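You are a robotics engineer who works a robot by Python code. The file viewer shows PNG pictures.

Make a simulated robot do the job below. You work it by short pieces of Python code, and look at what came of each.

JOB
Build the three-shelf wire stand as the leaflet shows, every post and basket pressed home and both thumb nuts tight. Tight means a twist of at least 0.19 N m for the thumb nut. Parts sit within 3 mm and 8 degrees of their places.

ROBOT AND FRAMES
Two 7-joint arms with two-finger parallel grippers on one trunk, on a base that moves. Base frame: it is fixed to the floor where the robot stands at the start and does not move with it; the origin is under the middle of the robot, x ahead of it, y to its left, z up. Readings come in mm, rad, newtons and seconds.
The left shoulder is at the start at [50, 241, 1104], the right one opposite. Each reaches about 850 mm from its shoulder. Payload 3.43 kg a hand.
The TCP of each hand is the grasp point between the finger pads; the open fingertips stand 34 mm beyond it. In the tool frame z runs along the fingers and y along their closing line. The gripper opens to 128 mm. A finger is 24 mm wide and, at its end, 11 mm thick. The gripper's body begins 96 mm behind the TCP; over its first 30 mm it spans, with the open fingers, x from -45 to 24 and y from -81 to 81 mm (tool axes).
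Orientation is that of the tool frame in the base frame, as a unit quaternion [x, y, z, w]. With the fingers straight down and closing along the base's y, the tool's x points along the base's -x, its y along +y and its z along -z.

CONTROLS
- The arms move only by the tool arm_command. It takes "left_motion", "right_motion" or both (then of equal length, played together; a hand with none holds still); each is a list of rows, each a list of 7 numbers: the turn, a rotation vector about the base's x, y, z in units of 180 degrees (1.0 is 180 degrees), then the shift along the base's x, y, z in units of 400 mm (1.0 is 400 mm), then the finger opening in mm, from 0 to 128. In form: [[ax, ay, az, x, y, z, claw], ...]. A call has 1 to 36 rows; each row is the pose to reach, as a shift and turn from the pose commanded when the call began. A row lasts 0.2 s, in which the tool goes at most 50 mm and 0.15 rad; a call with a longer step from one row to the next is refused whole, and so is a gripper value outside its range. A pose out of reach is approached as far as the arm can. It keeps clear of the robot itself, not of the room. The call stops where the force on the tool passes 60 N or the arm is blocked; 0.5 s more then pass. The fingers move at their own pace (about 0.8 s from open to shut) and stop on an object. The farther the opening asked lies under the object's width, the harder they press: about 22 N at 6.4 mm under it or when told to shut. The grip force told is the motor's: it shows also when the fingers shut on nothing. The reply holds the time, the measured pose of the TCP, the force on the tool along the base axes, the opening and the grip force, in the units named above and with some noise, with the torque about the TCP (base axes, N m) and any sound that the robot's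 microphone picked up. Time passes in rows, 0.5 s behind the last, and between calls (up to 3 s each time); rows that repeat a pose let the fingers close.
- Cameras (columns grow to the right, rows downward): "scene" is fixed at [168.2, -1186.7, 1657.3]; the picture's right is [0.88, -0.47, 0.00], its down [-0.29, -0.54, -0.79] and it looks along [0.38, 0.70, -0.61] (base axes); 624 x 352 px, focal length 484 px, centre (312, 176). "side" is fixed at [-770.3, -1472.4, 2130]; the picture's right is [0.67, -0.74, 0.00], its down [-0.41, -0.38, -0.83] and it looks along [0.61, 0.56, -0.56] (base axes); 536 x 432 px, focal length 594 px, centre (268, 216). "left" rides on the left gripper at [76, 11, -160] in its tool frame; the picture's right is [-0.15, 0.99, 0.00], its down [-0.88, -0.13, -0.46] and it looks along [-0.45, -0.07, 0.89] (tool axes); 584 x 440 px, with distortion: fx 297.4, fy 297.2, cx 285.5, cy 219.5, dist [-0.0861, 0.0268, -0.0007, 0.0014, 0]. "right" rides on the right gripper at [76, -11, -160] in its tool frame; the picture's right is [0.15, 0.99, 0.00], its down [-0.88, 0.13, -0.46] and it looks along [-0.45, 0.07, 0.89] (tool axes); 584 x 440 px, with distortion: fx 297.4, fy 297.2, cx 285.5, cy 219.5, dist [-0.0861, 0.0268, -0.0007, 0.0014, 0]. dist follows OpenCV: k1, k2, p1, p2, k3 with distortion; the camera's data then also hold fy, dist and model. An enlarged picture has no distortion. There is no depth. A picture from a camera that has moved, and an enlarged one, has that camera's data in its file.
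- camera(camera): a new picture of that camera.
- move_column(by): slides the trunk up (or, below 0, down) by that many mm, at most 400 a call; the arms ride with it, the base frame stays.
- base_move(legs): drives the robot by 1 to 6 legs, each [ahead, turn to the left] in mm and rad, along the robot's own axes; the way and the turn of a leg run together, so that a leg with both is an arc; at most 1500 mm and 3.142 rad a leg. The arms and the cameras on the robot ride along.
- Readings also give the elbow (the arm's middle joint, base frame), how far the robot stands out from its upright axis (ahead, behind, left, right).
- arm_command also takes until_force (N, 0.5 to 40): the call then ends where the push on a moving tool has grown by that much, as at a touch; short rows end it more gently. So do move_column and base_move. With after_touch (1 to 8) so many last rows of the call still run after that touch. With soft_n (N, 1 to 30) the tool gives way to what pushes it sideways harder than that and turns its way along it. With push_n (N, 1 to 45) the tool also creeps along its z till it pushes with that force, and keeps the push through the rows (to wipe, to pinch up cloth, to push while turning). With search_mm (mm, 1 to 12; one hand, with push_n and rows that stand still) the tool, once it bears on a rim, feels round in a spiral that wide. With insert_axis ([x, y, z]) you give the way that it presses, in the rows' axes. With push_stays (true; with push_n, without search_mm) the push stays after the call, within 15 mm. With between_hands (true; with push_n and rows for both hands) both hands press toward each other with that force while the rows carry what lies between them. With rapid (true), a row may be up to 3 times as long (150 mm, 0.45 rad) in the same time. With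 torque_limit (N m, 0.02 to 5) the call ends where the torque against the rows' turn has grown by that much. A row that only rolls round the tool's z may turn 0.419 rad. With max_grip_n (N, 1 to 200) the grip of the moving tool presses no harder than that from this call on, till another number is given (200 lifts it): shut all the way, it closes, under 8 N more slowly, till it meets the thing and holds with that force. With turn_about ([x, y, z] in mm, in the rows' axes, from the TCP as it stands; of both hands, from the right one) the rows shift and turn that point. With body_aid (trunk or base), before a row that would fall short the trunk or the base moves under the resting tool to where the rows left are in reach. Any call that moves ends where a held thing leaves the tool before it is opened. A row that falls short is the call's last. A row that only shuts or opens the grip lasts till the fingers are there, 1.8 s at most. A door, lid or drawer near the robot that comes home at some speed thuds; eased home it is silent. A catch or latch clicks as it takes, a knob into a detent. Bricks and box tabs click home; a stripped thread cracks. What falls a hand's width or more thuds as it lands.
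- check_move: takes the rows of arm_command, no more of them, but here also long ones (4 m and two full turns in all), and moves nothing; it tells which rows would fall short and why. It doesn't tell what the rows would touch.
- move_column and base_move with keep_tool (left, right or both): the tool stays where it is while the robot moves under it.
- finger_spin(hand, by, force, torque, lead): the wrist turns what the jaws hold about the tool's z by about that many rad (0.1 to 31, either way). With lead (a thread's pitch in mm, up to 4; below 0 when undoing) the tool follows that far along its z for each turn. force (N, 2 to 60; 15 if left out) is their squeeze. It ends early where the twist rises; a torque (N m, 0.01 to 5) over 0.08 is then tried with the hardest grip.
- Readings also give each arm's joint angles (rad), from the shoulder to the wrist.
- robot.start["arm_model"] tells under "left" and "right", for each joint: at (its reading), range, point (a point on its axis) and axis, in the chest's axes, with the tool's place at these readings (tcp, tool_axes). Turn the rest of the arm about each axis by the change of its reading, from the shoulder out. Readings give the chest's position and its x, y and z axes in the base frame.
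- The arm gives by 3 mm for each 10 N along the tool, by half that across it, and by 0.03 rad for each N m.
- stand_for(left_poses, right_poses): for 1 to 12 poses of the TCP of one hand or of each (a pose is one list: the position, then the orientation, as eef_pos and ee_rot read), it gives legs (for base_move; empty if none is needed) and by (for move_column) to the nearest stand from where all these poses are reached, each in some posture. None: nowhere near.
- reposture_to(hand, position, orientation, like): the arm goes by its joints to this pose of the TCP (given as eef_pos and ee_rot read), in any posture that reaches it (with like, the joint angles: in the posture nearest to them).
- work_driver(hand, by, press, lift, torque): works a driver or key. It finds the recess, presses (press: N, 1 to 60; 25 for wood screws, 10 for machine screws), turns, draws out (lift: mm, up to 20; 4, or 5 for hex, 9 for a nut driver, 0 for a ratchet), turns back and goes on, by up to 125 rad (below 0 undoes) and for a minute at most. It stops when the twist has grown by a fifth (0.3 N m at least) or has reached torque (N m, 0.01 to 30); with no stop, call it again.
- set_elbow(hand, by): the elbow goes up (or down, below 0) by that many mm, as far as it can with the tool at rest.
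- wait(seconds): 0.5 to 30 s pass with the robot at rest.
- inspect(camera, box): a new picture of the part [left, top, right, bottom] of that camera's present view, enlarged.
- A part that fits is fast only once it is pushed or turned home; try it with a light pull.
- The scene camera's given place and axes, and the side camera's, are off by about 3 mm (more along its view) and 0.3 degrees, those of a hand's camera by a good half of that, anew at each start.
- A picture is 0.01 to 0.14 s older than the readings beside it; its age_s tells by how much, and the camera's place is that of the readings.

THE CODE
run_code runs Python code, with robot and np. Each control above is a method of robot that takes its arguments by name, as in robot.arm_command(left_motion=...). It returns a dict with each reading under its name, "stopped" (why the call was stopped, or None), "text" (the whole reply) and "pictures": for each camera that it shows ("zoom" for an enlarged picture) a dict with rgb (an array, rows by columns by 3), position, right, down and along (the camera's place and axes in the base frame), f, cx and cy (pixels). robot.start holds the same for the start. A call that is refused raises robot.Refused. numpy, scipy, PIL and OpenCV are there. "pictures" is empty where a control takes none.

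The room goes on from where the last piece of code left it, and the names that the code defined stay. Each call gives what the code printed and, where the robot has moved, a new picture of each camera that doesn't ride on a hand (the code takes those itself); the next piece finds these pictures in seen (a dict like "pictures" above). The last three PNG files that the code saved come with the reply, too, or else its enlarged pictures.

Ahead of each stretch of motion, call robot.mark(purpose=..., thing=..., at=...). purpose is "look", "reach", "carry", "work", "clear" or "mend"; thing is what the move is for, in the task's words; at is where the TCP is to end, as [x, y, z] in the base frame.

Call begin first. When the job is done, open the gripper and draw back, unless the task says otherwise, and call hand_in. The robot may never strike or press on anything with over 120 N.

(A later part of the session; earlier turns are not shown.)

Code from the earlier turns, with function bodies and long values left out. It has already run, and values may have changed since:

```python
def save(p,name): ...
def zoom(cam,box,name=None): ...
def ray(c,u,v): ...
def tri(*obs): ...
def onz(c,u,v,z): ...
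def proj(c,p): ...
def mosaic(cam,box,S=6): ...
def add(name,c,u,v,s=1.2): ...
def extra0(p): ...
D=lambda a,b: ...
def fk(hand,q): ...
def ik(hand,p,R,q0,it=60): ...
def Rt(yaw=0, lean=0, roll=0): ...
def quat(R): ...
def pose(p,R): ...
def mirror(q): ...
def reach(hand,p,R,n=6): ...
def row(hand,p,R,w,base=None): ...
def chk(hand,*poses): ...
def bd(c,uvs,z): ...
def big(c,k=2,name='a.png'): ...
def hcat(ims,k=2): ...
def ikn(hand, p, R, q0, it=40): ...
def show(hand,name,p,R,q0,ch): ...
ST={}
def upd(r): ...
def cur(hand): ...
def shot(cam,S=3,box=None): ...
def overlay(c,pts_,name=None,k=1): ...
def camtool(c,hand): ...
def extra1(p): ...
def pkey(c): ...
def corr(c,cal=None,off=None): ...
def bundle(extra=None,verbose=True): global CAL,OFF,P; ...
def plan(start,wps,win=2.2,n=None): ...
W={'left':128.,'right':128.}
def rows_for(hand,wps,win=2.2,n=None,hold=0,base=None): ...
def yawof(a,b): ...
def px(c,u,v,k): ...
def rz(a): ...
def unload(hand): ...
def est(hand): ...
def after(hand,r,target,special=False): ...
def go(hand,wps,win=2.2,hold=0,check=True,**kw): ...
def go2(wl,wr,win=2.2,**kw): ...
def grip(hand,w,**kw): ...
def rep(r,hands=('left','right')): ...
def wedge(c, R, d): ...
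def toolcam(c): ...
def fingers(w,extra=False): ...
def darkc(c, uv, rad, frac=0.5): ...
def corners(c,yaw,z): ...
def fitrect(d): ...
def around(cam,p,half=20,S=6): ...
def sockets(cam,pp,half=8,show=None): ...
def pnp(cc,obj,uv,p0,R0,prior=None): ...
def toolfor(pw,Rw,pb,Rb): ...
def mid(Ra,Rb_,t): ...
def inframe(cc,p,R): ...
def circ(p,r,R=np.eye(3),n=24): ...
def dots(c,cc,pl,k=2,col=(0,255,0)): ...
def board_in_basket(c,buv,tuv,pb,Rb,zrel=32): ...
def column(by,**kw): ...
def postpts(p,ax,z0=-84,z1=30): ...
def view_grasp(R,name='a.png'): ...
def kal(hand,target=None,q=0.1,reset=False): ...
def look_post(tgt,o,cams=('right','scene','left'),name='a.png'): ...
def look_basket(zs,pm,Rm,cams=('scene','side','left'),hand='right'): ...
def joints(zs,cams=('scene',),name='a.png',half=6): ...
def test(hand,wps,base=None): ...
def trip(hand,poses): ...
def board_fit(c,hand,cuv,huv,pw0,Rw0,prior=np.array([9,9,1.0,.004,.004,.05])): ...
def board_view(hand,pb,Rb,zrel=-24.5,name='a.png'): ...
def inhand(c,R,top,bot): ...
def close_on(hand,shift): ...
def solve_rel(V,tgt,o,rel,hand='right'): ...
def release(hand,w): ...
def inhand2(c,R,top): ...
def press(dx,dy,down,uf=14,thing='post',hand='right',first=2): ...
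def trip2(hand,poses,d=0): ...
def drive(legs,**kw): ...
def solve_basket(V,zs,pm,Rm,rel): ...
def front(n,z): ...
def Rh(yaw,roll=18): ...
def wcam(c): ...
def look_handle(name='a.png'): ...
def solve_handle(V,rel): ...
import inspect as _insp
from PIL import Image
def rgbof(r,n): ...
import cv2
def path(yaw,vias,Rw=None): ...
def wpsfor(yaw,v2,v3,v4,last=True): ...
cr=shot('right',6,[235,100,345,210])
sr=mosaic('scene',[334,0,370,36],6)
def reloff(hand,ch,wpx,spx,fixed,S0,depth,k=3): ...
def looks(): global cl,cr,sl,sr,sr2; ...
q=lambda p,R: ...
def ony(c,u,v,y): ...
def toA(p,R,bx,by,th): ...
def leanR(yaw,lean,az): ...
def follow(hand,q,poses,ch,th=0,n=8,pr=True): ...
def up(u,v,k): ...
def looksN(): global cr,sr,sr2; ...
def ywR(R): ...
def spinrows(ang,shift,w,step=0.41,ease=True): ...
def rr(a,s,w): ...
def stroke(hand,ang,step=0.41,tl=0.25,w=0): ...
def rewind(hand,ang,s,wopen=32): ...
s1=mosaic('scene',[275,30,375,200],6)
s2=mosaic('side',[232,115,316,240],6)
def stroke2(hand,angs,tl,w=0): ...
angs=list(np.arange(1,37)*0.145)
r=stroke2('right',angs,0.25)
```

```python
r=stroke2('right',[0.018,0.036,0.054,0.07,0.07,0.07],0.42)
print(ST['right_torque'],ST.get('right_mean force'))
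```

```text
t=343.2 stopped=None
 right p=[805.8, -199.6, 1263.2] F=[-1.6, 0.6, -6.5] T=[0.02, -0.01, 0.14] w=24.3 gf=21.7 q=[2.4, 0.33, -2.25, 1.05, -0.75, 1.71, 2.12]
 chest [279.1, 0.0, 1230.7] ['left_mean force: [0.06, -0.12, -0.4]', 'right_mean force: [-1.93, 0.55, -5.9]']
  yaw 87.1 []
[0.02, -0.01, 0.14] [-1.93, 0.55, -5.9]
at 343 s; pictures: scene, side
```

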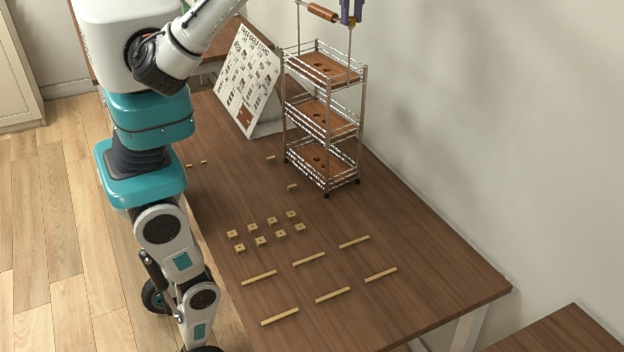

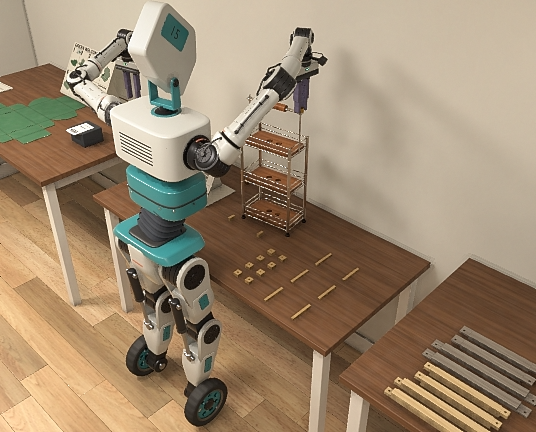

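```python
looksN();A0=cr['rgb'].copy()
rows=[rr(0,[0,0,-2],0),rr(0.02,[0,0,-3.5],0),rr(0.04,[0,0,-3.5],0),rr(0.06,[0,0,-3.5],0),rr(0.06,[0,0,-3.5],0),rr(0.06,[0,0,-3.5],0)]
r=robot.arm_command(right_motion=rows);rep(r,('right',));print(ywR(cur('right')[1]))
looksN()
Image.fromarray(np.hstack([cv2.resize(x,None,fx=2,fy=2,interpolation=cv2.INTER_CUBIC) for x in (A0,cr['rgb'])])).save('b.png')
```

```text
t=344.5 stopped=None
 right p=[805.3, -199.1, 1263.1] F=[-0.5, -0.7, 2.0] T=[-0.01, 0.03, 0.12] w=24.4 gf=21.7 q=[2.41, 0.34, -2.26, 1.06, -0.74, 1.7, 2.18]
 chest [278.8, 0.1, 1230.7] ['left_mean force: [0.04, -0.14, 0.0]', 'right_mean force: [0.37, -0.55, 2.29]']
83.35291267575849
at 345 s; pictures: scene, side, a.png, b.png
```

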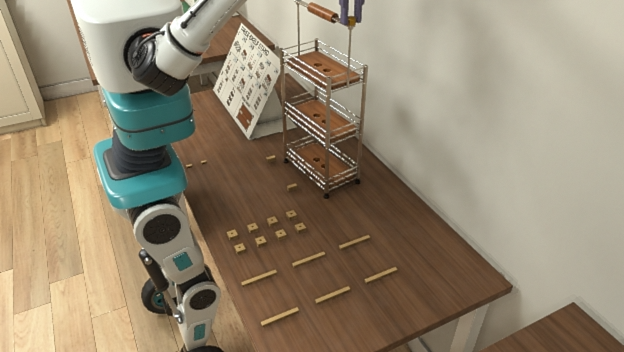

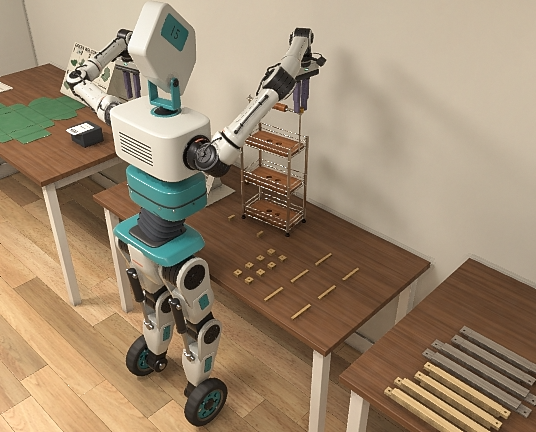

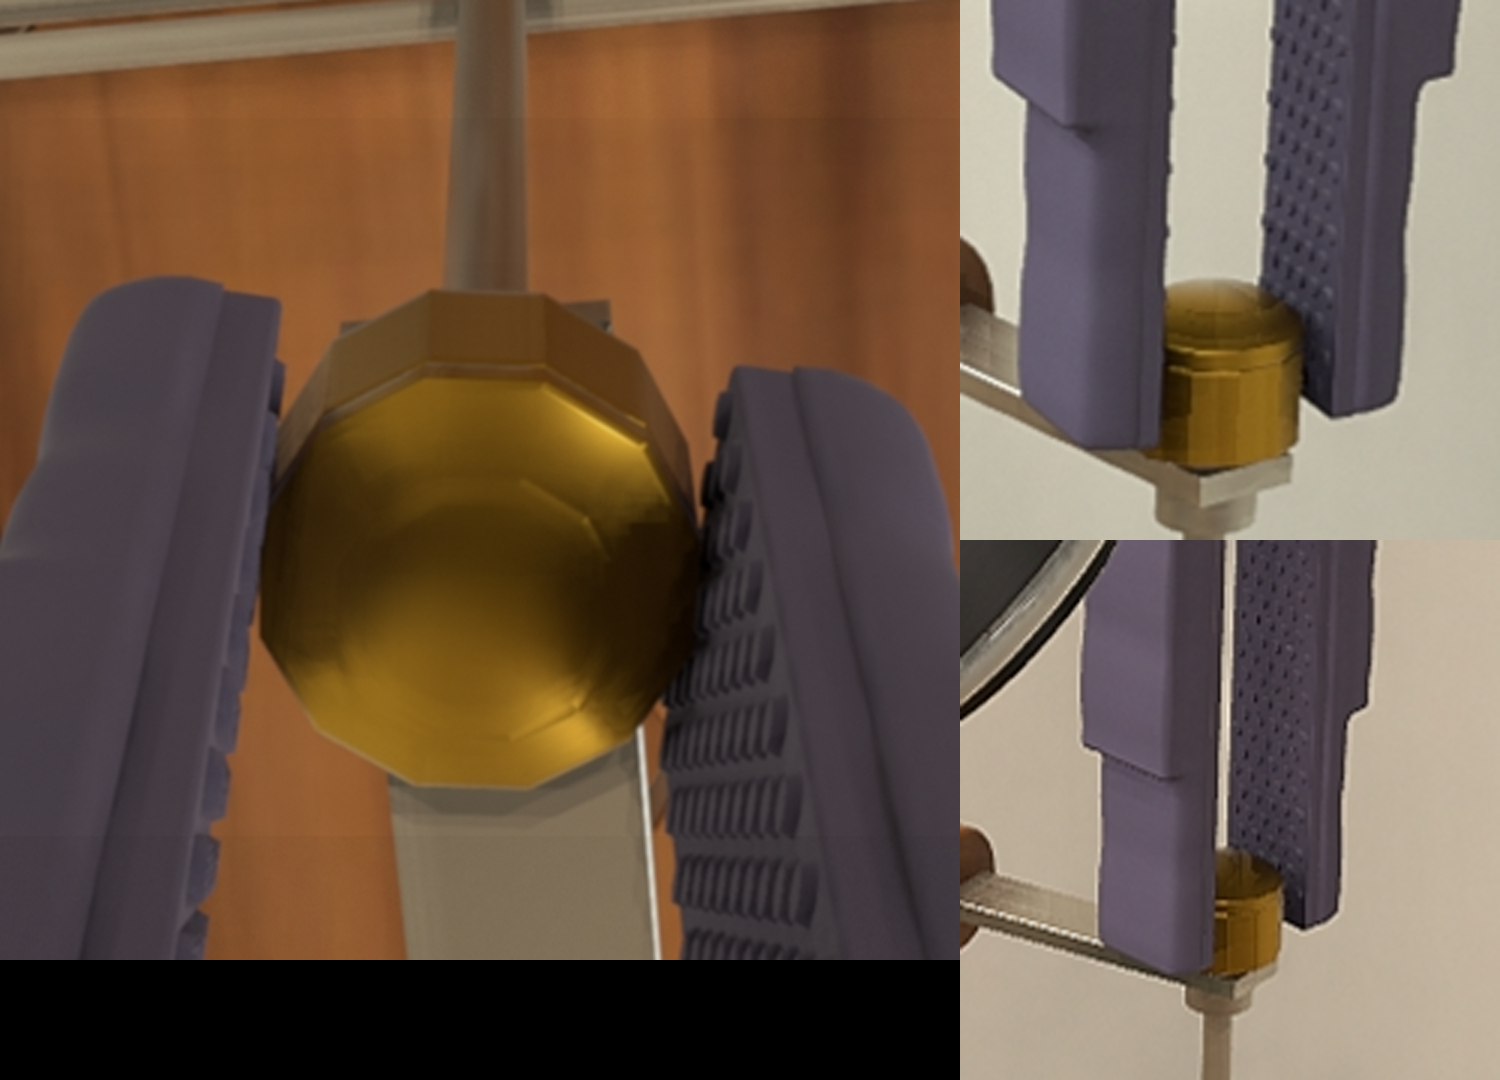

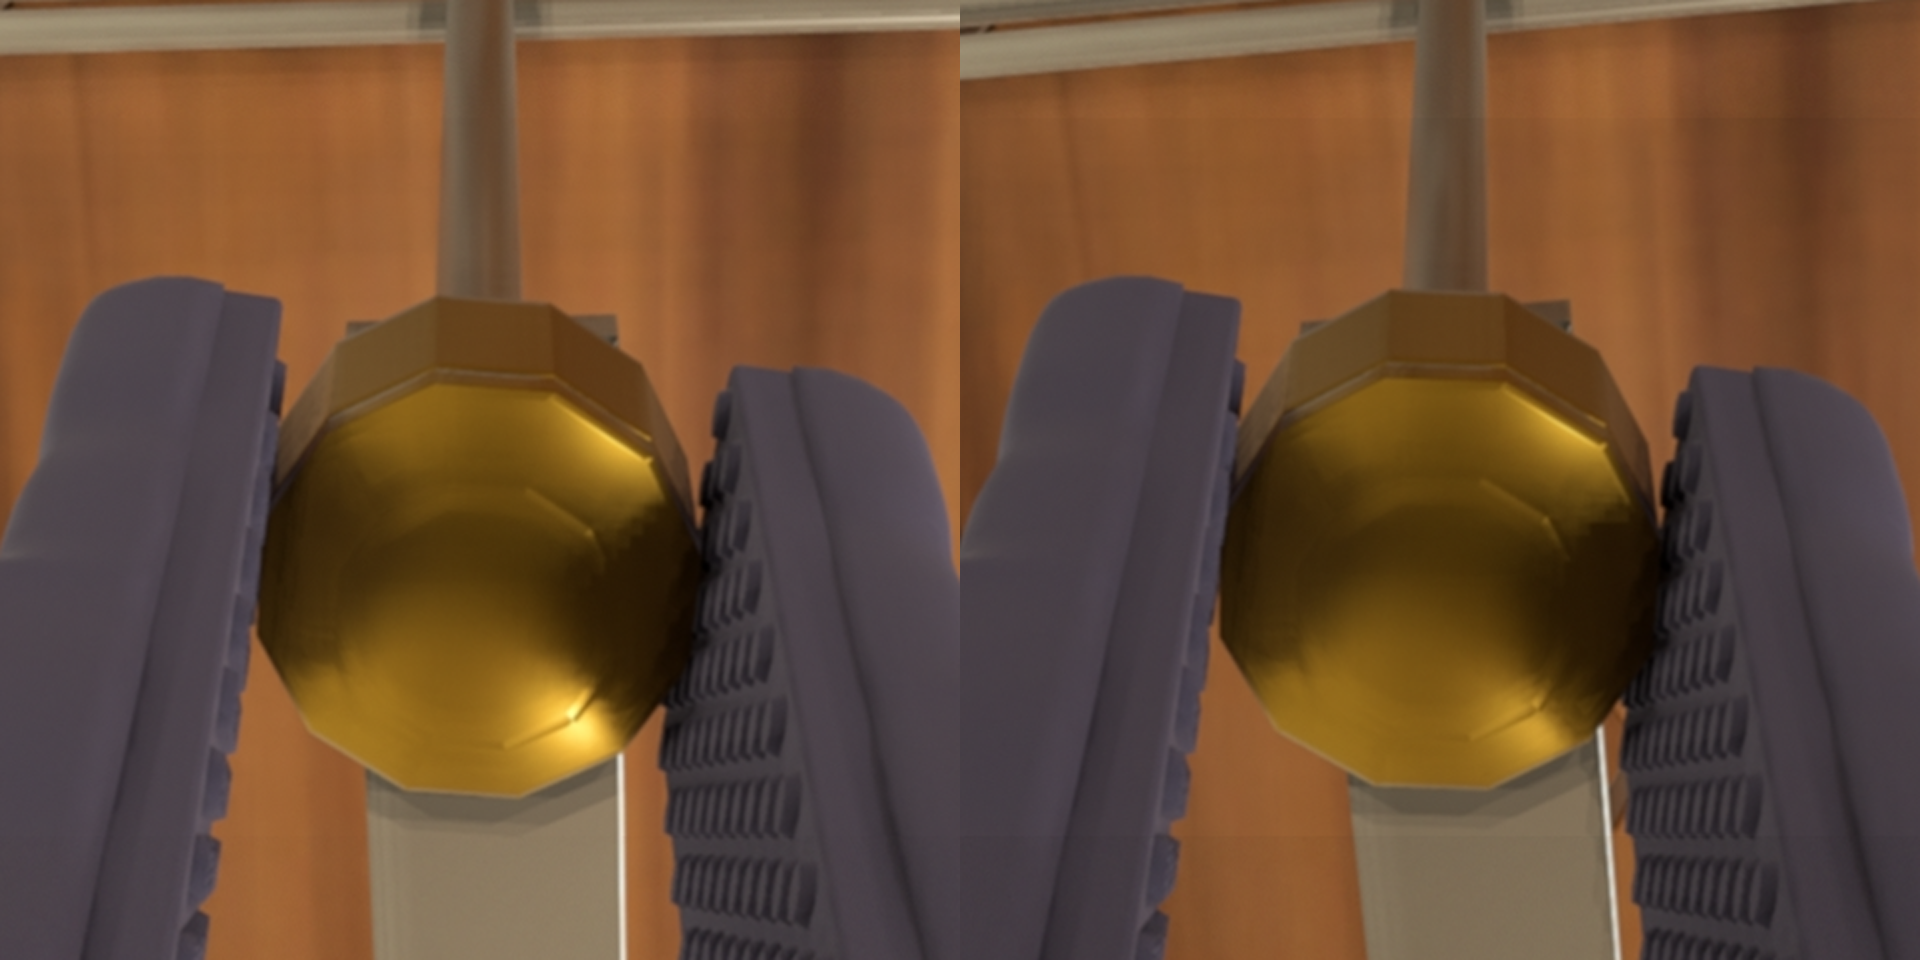

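```python
robot.mark(purpose='mend',thing='posts and baskets',at=[805,-199.5,1260])
rows=[rr(-0.01,[0,0,-3],0),rr(-0.01,[0,0,-6],0),rr(-0.01,[0,0,-8],0),rr(-0.01,[0,0,-8],0)]
r=robot.arm_command(right_motion=rows);rep(r,('right',));print([l for l in r['text'].split('\n') if 'heard' in l or 'stopped' in l])
looksN()
```

```text
t=345.4 stopped=None
 right p=[805.7, -198.5, 1260.2] F=[1.8, -1.9, 14.0] T=[-0.04, 0.06, 0.06] w=24.3 gf=22.2 q=[2.39, 0.35, -2.22, 1.07, -0.79, 1.71, 2.2]
 chest [278.4, 0.3, 1233.2] []
[]
at 345 s; pictures: scene, side, a.png
```

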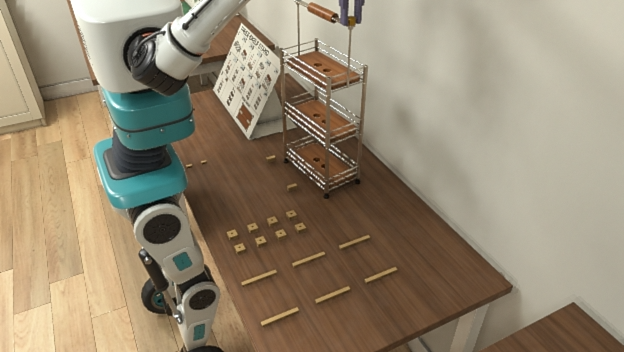

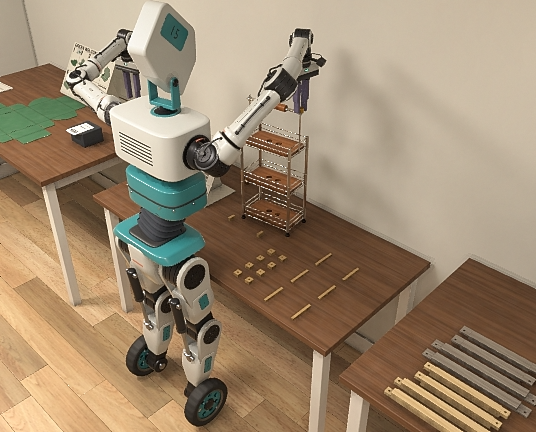

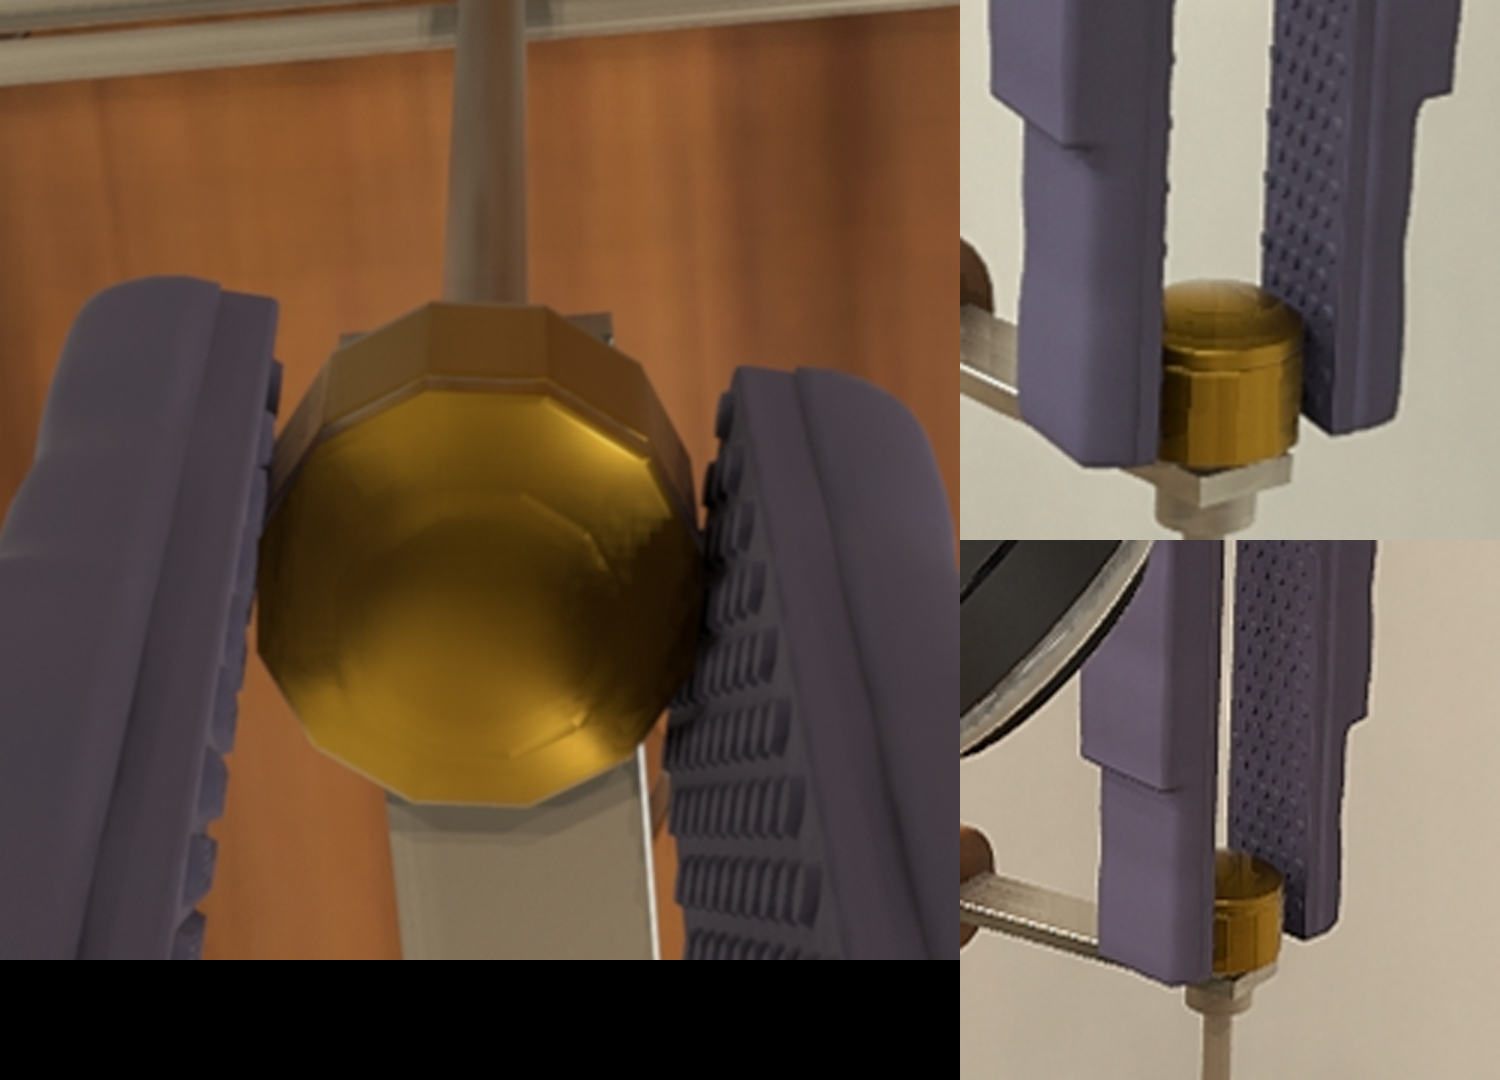

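```python
cc=wcam(cr);p,R=cur('right');cc=corr(cr)
Q=np.array([onz(cc,*up(u,v,2),p[2]-19.0) for u,v in [(425,391),(546,396),(530,807),(413,801)]]);m=Q.mean(0)
ang=np.degrees(np.arctan2((Q-m)[:,1],(Q-m)[:,0]));print(ang,(ang%30),'yaw',ywR(R),np.linalg.norm(Q-m,axis=1),R.T@(m-p))
flat=(np.mean(ang%30)+15)%30
print('flat normals at',flat,' closing dir',(ywR(R)+90)%30)
```

```text
[ -74.9 -104.6  105.4   75. ] [15.1 15.4 15.4 15. ] yaw 83.51454581393816 [12.6 12.5 12.6 12.5] [ 1.2  1.7 19. ]
flat normals at 0.23395764208357406  closing dir 23.514545813938156
at 345 s; pictures: none, as the robot has not moved
```

```python
robot.mark(purpose='work',thing='thumb nut',at=[805,-200,1263])
rows=[rr(0,[0,0,4.5],0),rr(0,[0,0,4.5],31),rr(-0.117,[-0.5,-1.0,7.0],31)]
r=robot.arm_command(right_motion=rows);rep(r,('right',))
looksN();B0=cr['rgb'].copy();S0=sr['rgb'].copy()
```

```text
t=346.8 stopped=None
 right p=[802.3, -199.3, 1261.1] F=[0.2, -0.5, 0.7] T=[0.01, -0.03, 0.04] w=31.4 gf=0.1 q=[2.38, 0.36, -2.2, 1.06, -0.8, 1.72, 2.09]
 chest [279.9, 0.1, 1231.2] []
at 347 s; pictures: scene, side, a.png
```

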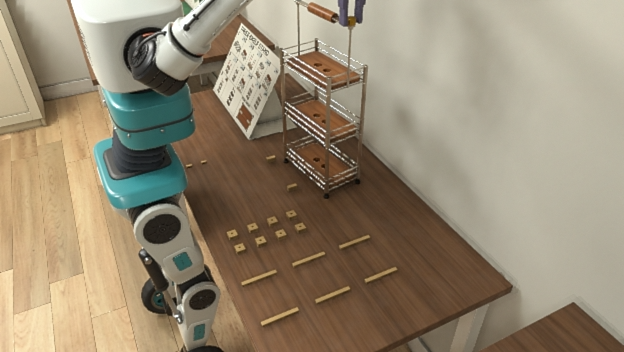

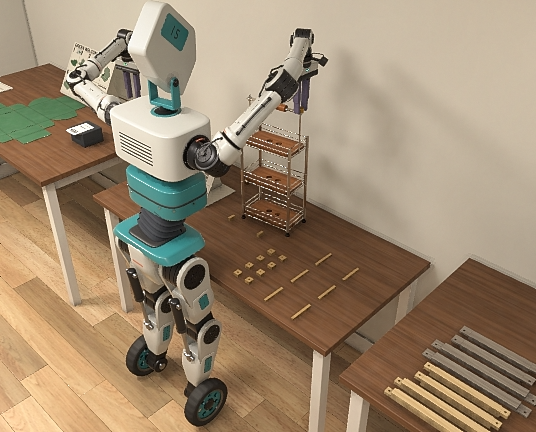

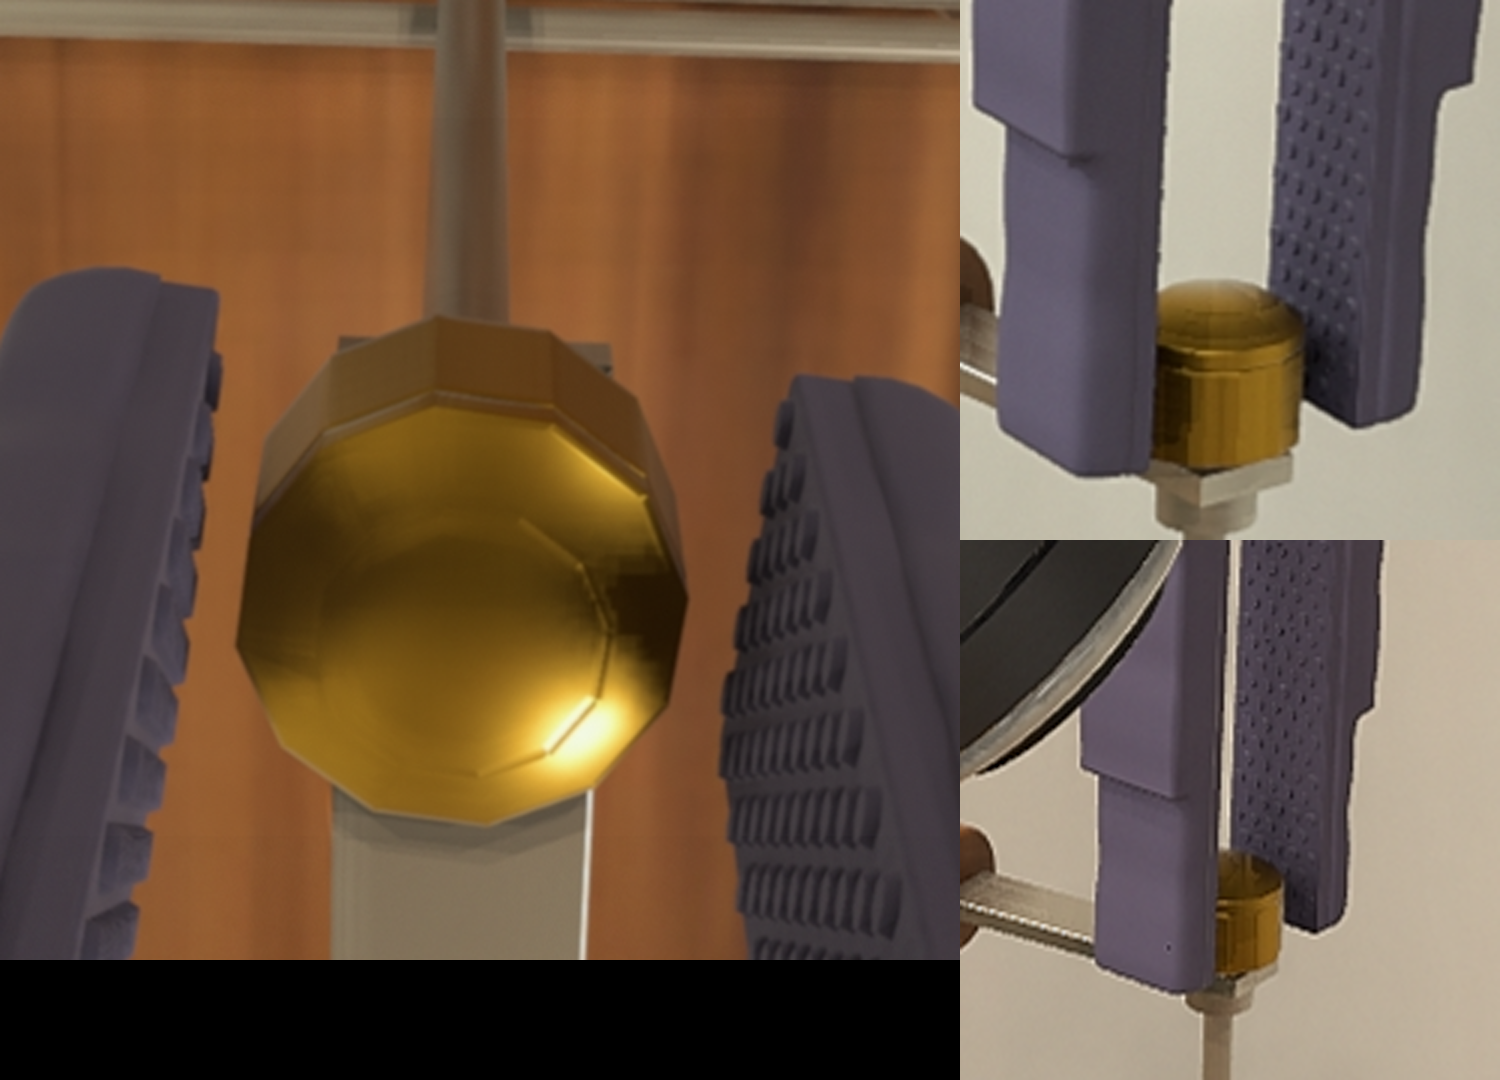

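```python
s=[1.0,0,1.2]
r=robot.arm_command(right_motion=[rr(0,s,28),rr(0,s,0)]);rep(r,('right',))
r=robot.finger_spin(hand='right',by=0.7,force=22,torque=0.25,lead=1.0)
rep(r,('right',));print(r['text'][r['text'].find('chest axes'):]);print(ywR(cur('right')[1]))
looksN()
Image.fromarray(np.hstack([cv2.resize(x,None,fx=4,fy=4,interpolation=cv2.INTER_CUBIC) for x in (S0,sr['rgb'])])).save('b.png')
```

```text
t=347.6 stopped=None
 right p=[804.7, -201.0, 1262.3] F=[-0.3, -0.5, -0.5] T=[-0.01, 0.06, -0.01] w=24.1 gf=22.0 q=[2.37, 0.36, -2.19, 1.05, -0.8, 1.73, 2.08]
 chest [279.7, 0.1, 1231.2] []
t=361.1 stopped=None
 right p=[805.5, -200.8, 1264.5] F=[-0.5, 0.2, 0.0] T=[-0.02, -0.01, 0.0] w=38.5 gf=0.1 q=[2.33, 0.38, -2.09, 1.04, -0.89, 1.77, 2.86]
 chest [279.1, 0.1, 1231.4] ['left_mean force: [0.05, 0.04, -0.14]', 'right_mean force: [0.11, -0.13, -0.01]', 'fingers rolled: 0.698', 'strokes: 2']
chest axes: [[1.0, -0.0001, 0.0], [0.0001, 1.0, 0.0], [0.0, 0.0, 1.0]]
fingers rolled: 0.698
strokes: 2
47.90178743260671
at 361 s; pictures: scene, side, a.png, b.png
```

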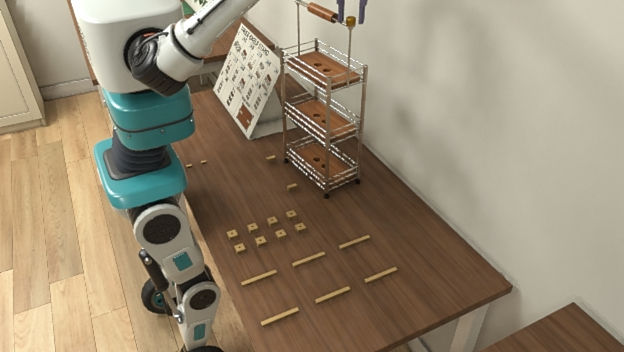

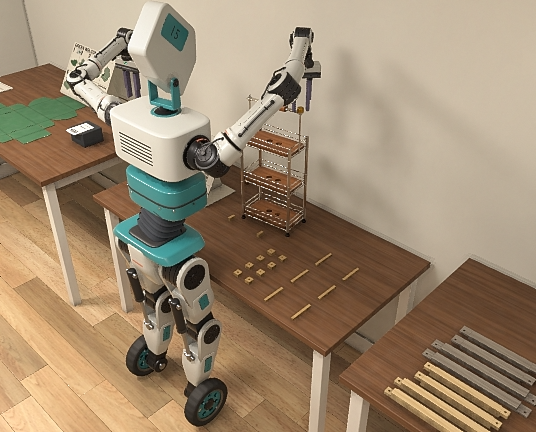

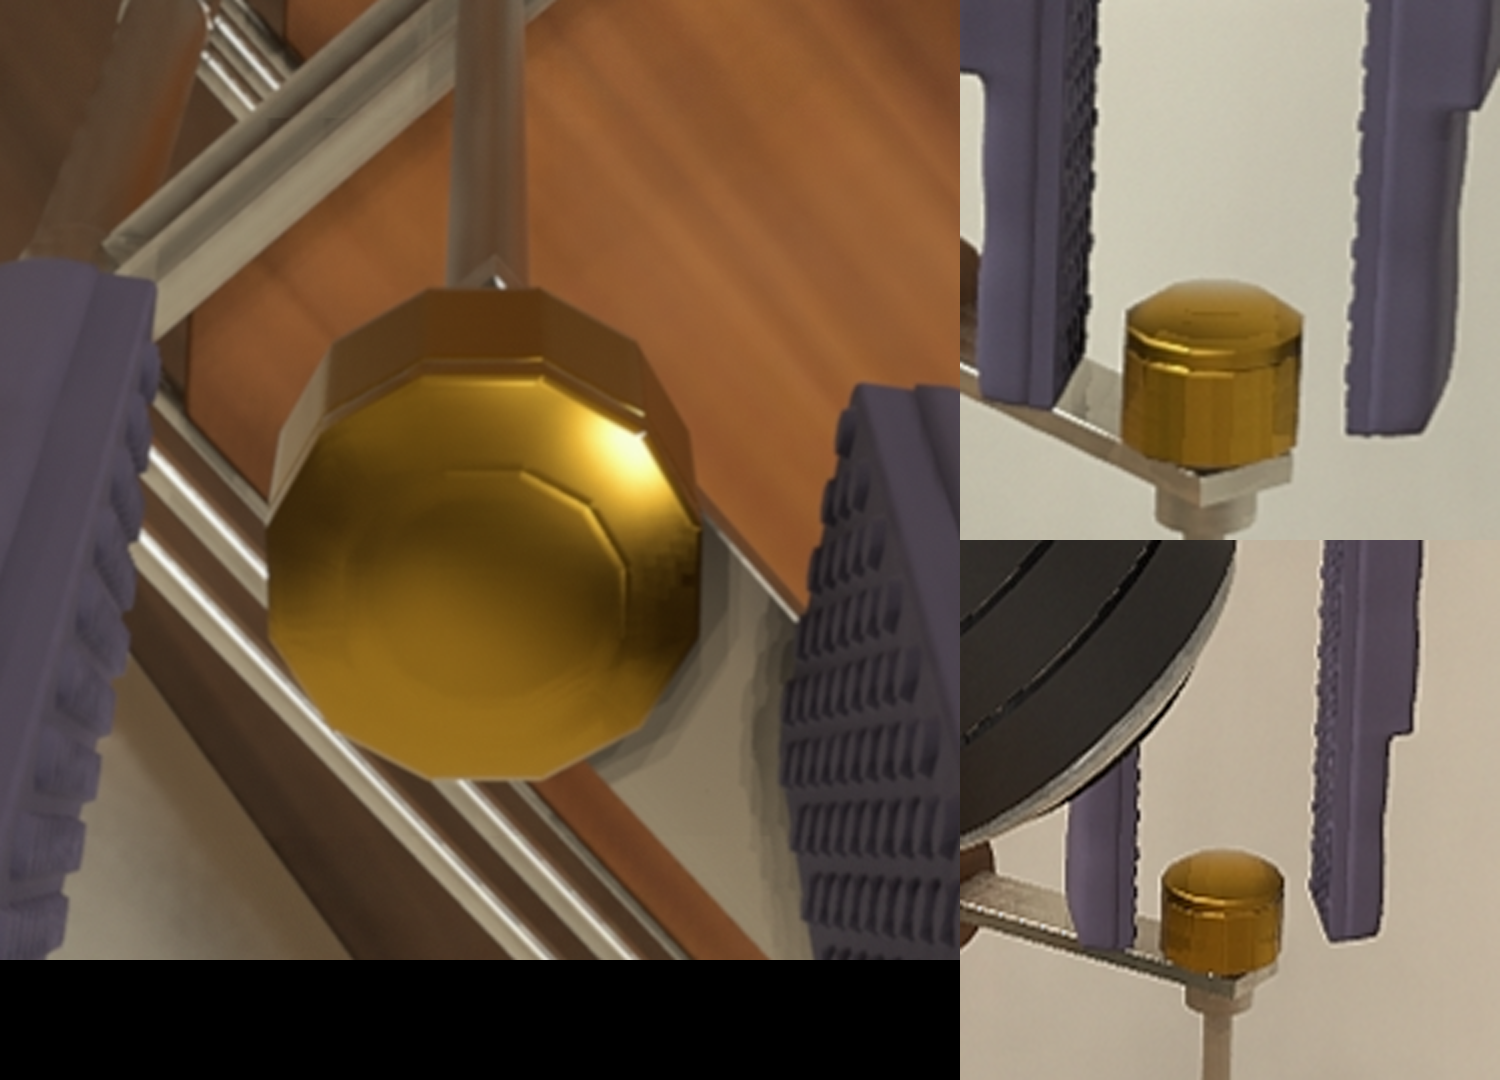

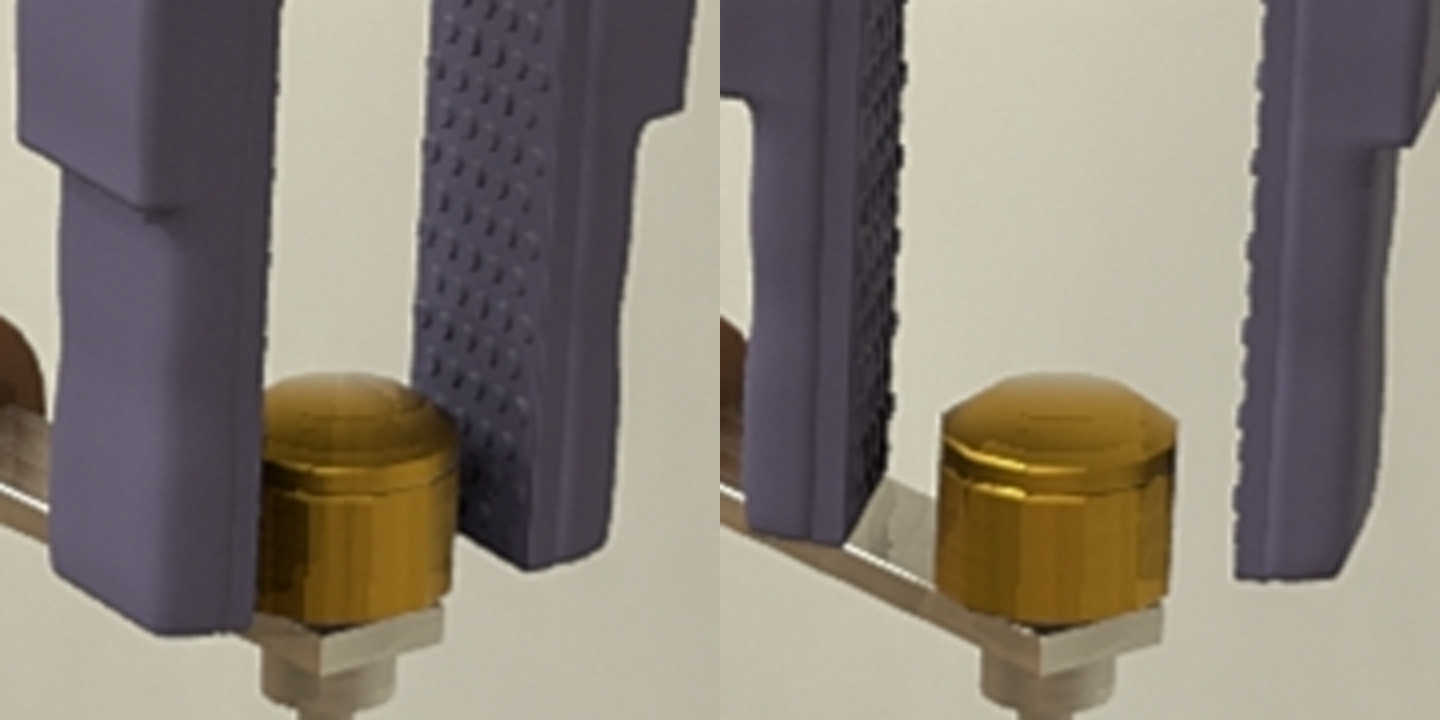

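```python
robot.mark(purpose='work',thing='thumb nut',at=[805,-200.5,1262.5])
s=[0,0,-1.8]
rows=[rr(-0.4,[0,0,0],38),rr(-0.545,[0,0,-0.9],33),rr(-0.688,s,30),rr(-0.688,s,0)]
r=robot.arm_command(right_motion=rows);rep(r,('right',))
looksN();B0=cr['rgb'].copy()
r=robot.arm_command(right_motion=[rr(0.14,[0,0,0],0)]);rep(r,('right',))
print('torque',r['right_torque'],ywR(cur('right')[1]))
looksN()
Image.fromarray(np.hstack([cv2.resize(x,None,fx=2,fy=2,interpolation=cv2.INTER_CUBIC) for x in (B0,cr['rgb'])])).save('b.png')
```

```text
t=362.6 stopped=None
 right p=[804.4, -199.6, 1262.7] F=[-1.1, -0.3, 0.8] T=[-0.02, -0.08, 0.0] w=24.1 gf=21.7 q=[2.28, 0.41, -1.97, 1.05, -0.97, 1.81, 2.2]
 chest [279.0, 0.1, 1231.4] []
t=363.2 stopped=None
 right p=[804.2, -199.3, 1262.7] F=[0.1, 0.1, 0.2] T=[-0.01, -0.04, 0.23] w=24.0 gf=21.7 q=[2.29, 0.4, -1.99, 1.05, -0.96, 1.81, 2.33]
 chest [279.1, 0.2, 1231.4] []
torque [-0.01, -0.04, 0.23] 80.18334206450197
at 363 s; pictures: scene, side, a.png, b.png
```

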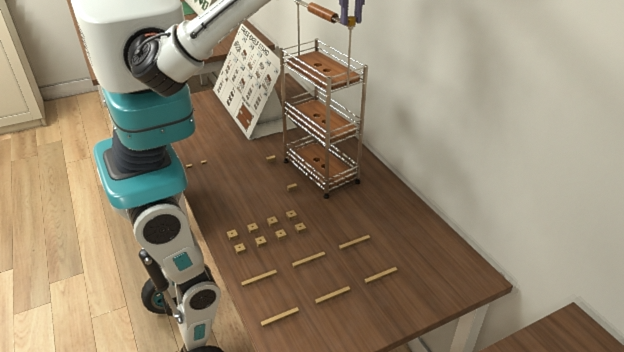

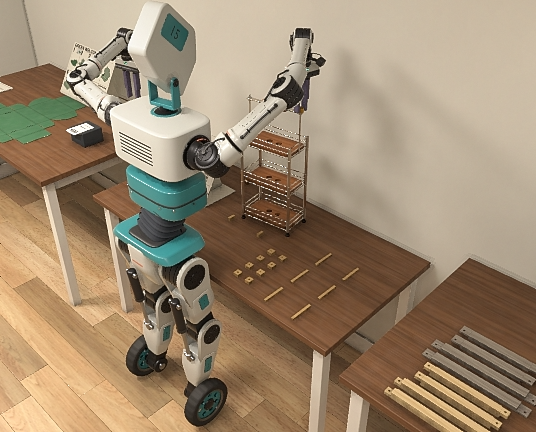

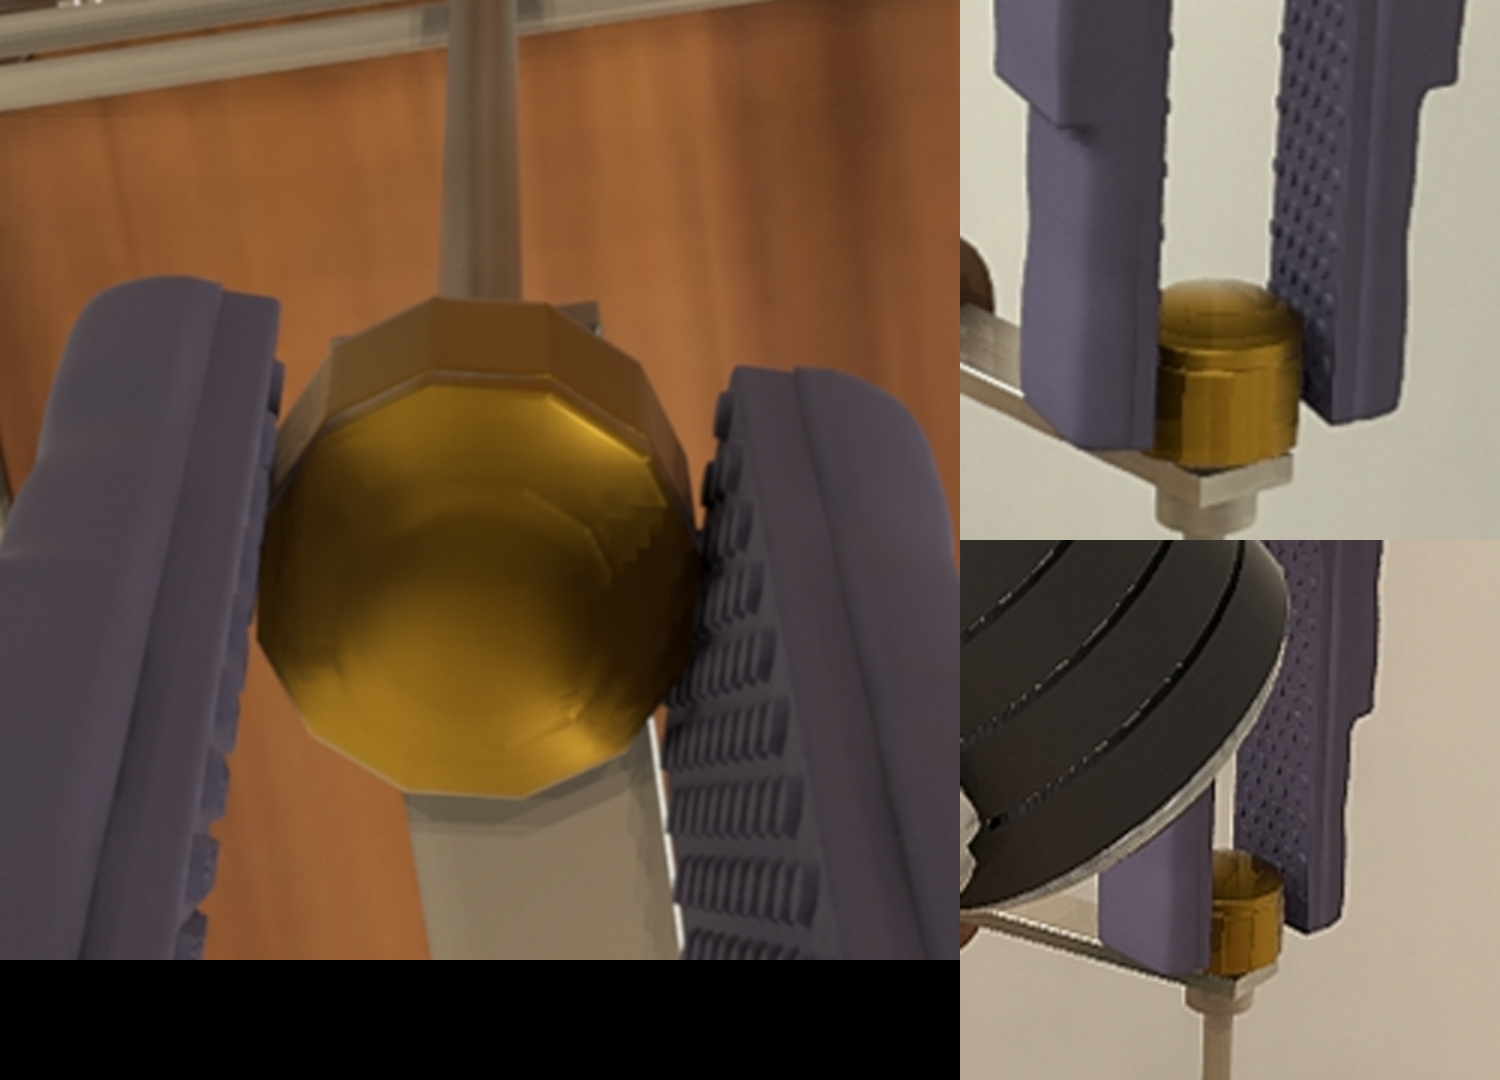

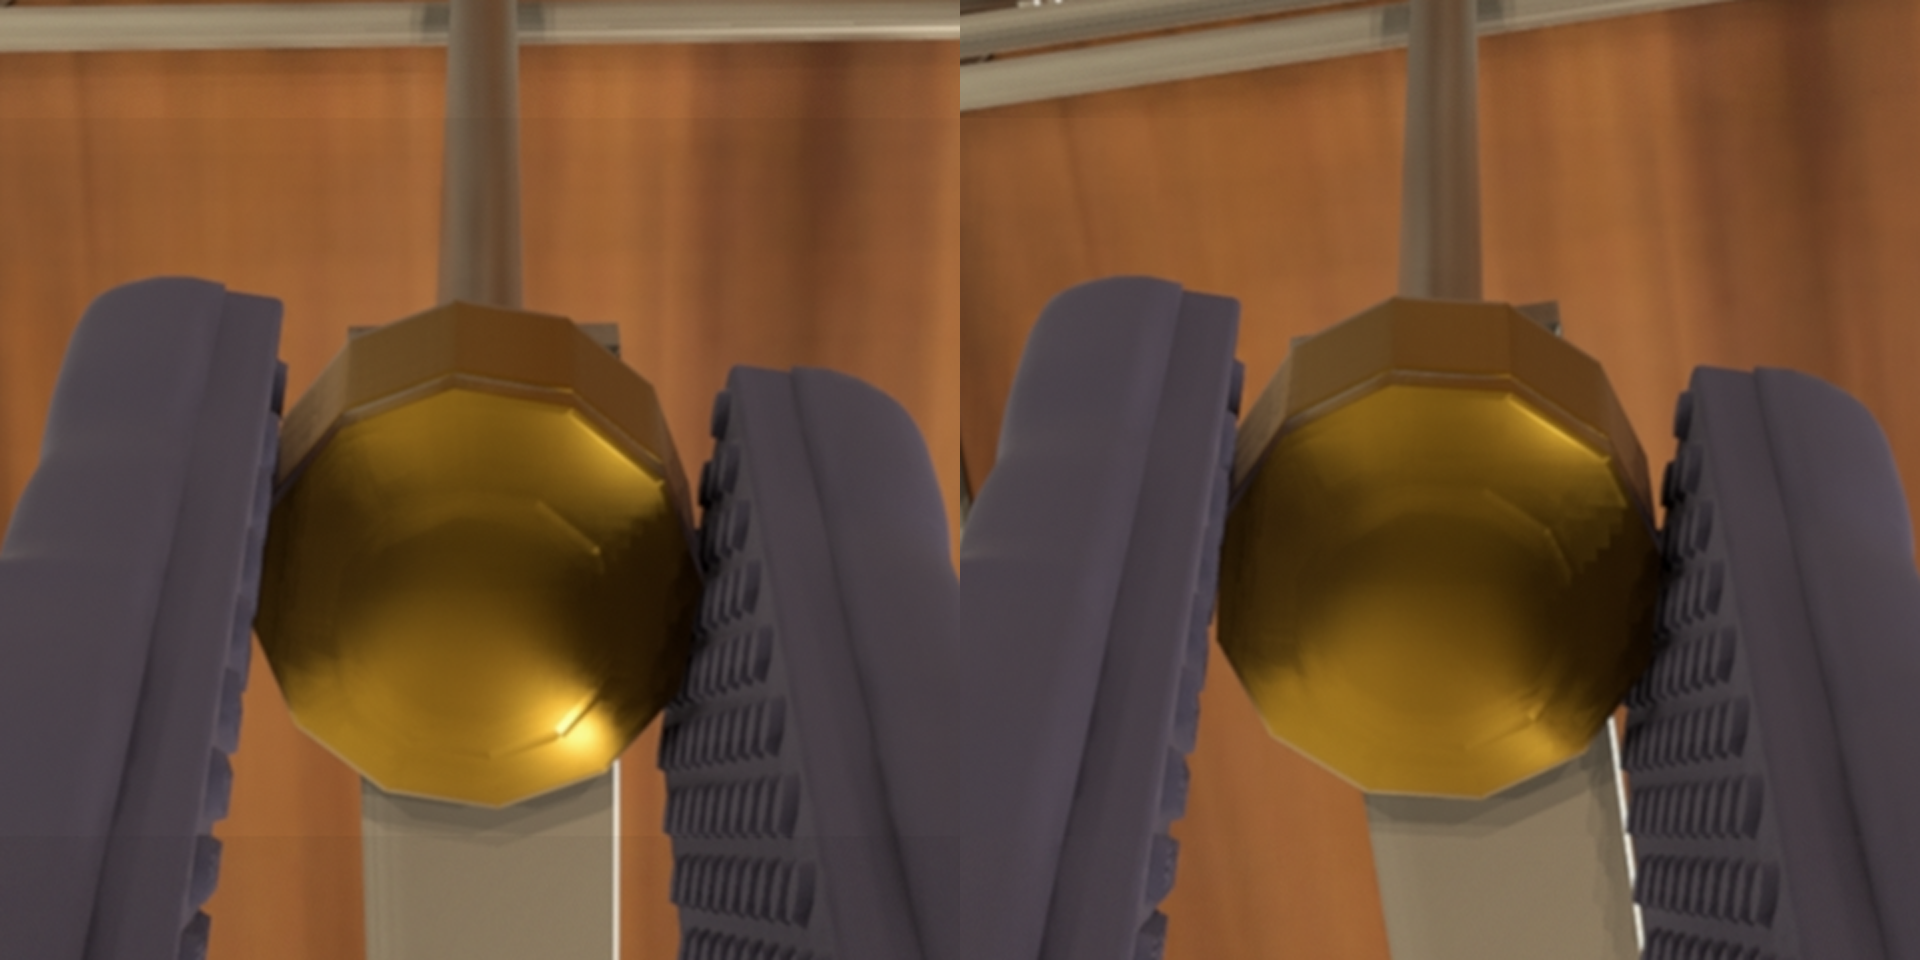

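```python
for i in range(2):
    r=robot.wait(seconds=0.5);print(r['time'],r['right_torque'],r['right_wrist_force'])
rep(r,('right',))
```

```text
363.7 [0.0, 0.03, 0.13] [0.2, -0.4, -0.5]
364.2 [0.0, -0.03, 0.1] [1.3, 0.2, 0.9]
t=364.2 stopped=None
 right p=[804.3, -199.3, 1262.7] F=[1.3, 0.2, 0.9] T=[0.0, -0.03, 0.1] w=24.2 gf=22.3 q=[2.29, 0.4, -1.99, 1.05, -0.96, 1.81, 2.34]
 chest [279.1, 0.1, 1231.4] ['left_mean force: [0.06, -0.04, 0.43]', 'right_mean force: [0.15, 0.4, 0.46]']
at 364 s; pictures: scene, side
```

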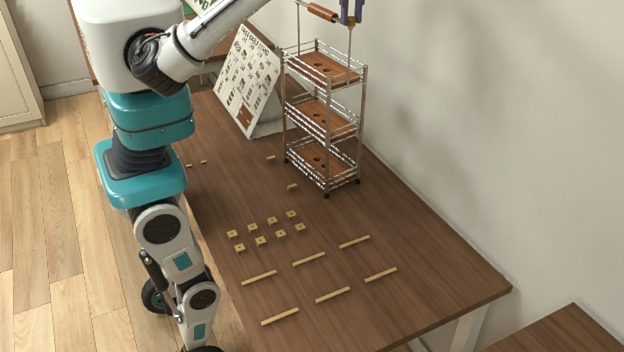

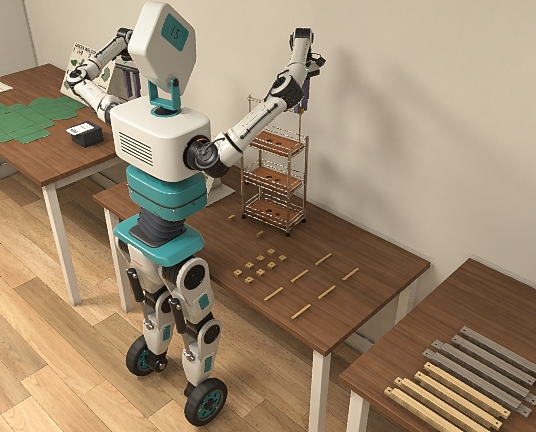

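```python
kal('right',reset=True);W['right']=0.
p,R=est('right')
park=np.array([650,-400,1200.])
robot.mark(purpose='clear',thing='thumb nut',at=park.tolist())
release('right',38)
p,R=est('right')
wr=[(p+[0,0,30],R,38,22),(np.array([750,-280,1292.]),R,38,45),(park,R,38,45)]
r=go('right',wr)
print(ST['left_eef_pos'],ST['stands out'],ST['robot x, y, heading'])
c1=around('scene',np.array([803.8,-199.7,1232]),half=14,S=6)
c2=around('side',np.array([776,30,1228]),half=14,S=6)
c3=around('side',np.array([803.8,-199.7,1232]),half=14,S=6)
Image.fromarray(np.hstack([cv2.resize(x['rgb'],(600,600),interpolation=cv2.INTER_CUBIC) for x in (c1,c3,c2)])).save('a.png')
```

```text
t=364.7 stopped=None
 right p=[804.2, -199.4, 1262.7] F=[0.3, 0.6, 0.2] T=[-0.01, 0.0, 0.0] w=38.3 gf=0.1 q=[2.29, 0.4, -1.99, 1.05, -0.96, 1.81, 2.34]
 chest [279.1, 0.1, 1231.4] ['left_mean force: [0.1, -0.14, -0.47]', 'right_mean force: [0.15, 0.08, 0.0]']
10 rows t=367.0 stopped=None
 right p=[650.4, -400.5, 1200.9] F=[0.9, -0.3, -0.7] T=[-0.01, 0.0, 0.03] w=38.3 gf=0.1 q=[2.56, 1.24, -2.09, 1.79, -1.18, 1.92, 2.29]
 chest [279.0, -0.0, 1231.5] []
 est [ 650.3 -400.4 1200.6]
[642.1, 604.0, 1136.4] [440.0, 280.0, 672.0, 594.0] [279.1, 3.3, 0.004]
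at 367 s; pictures: scene, side, a.png
```

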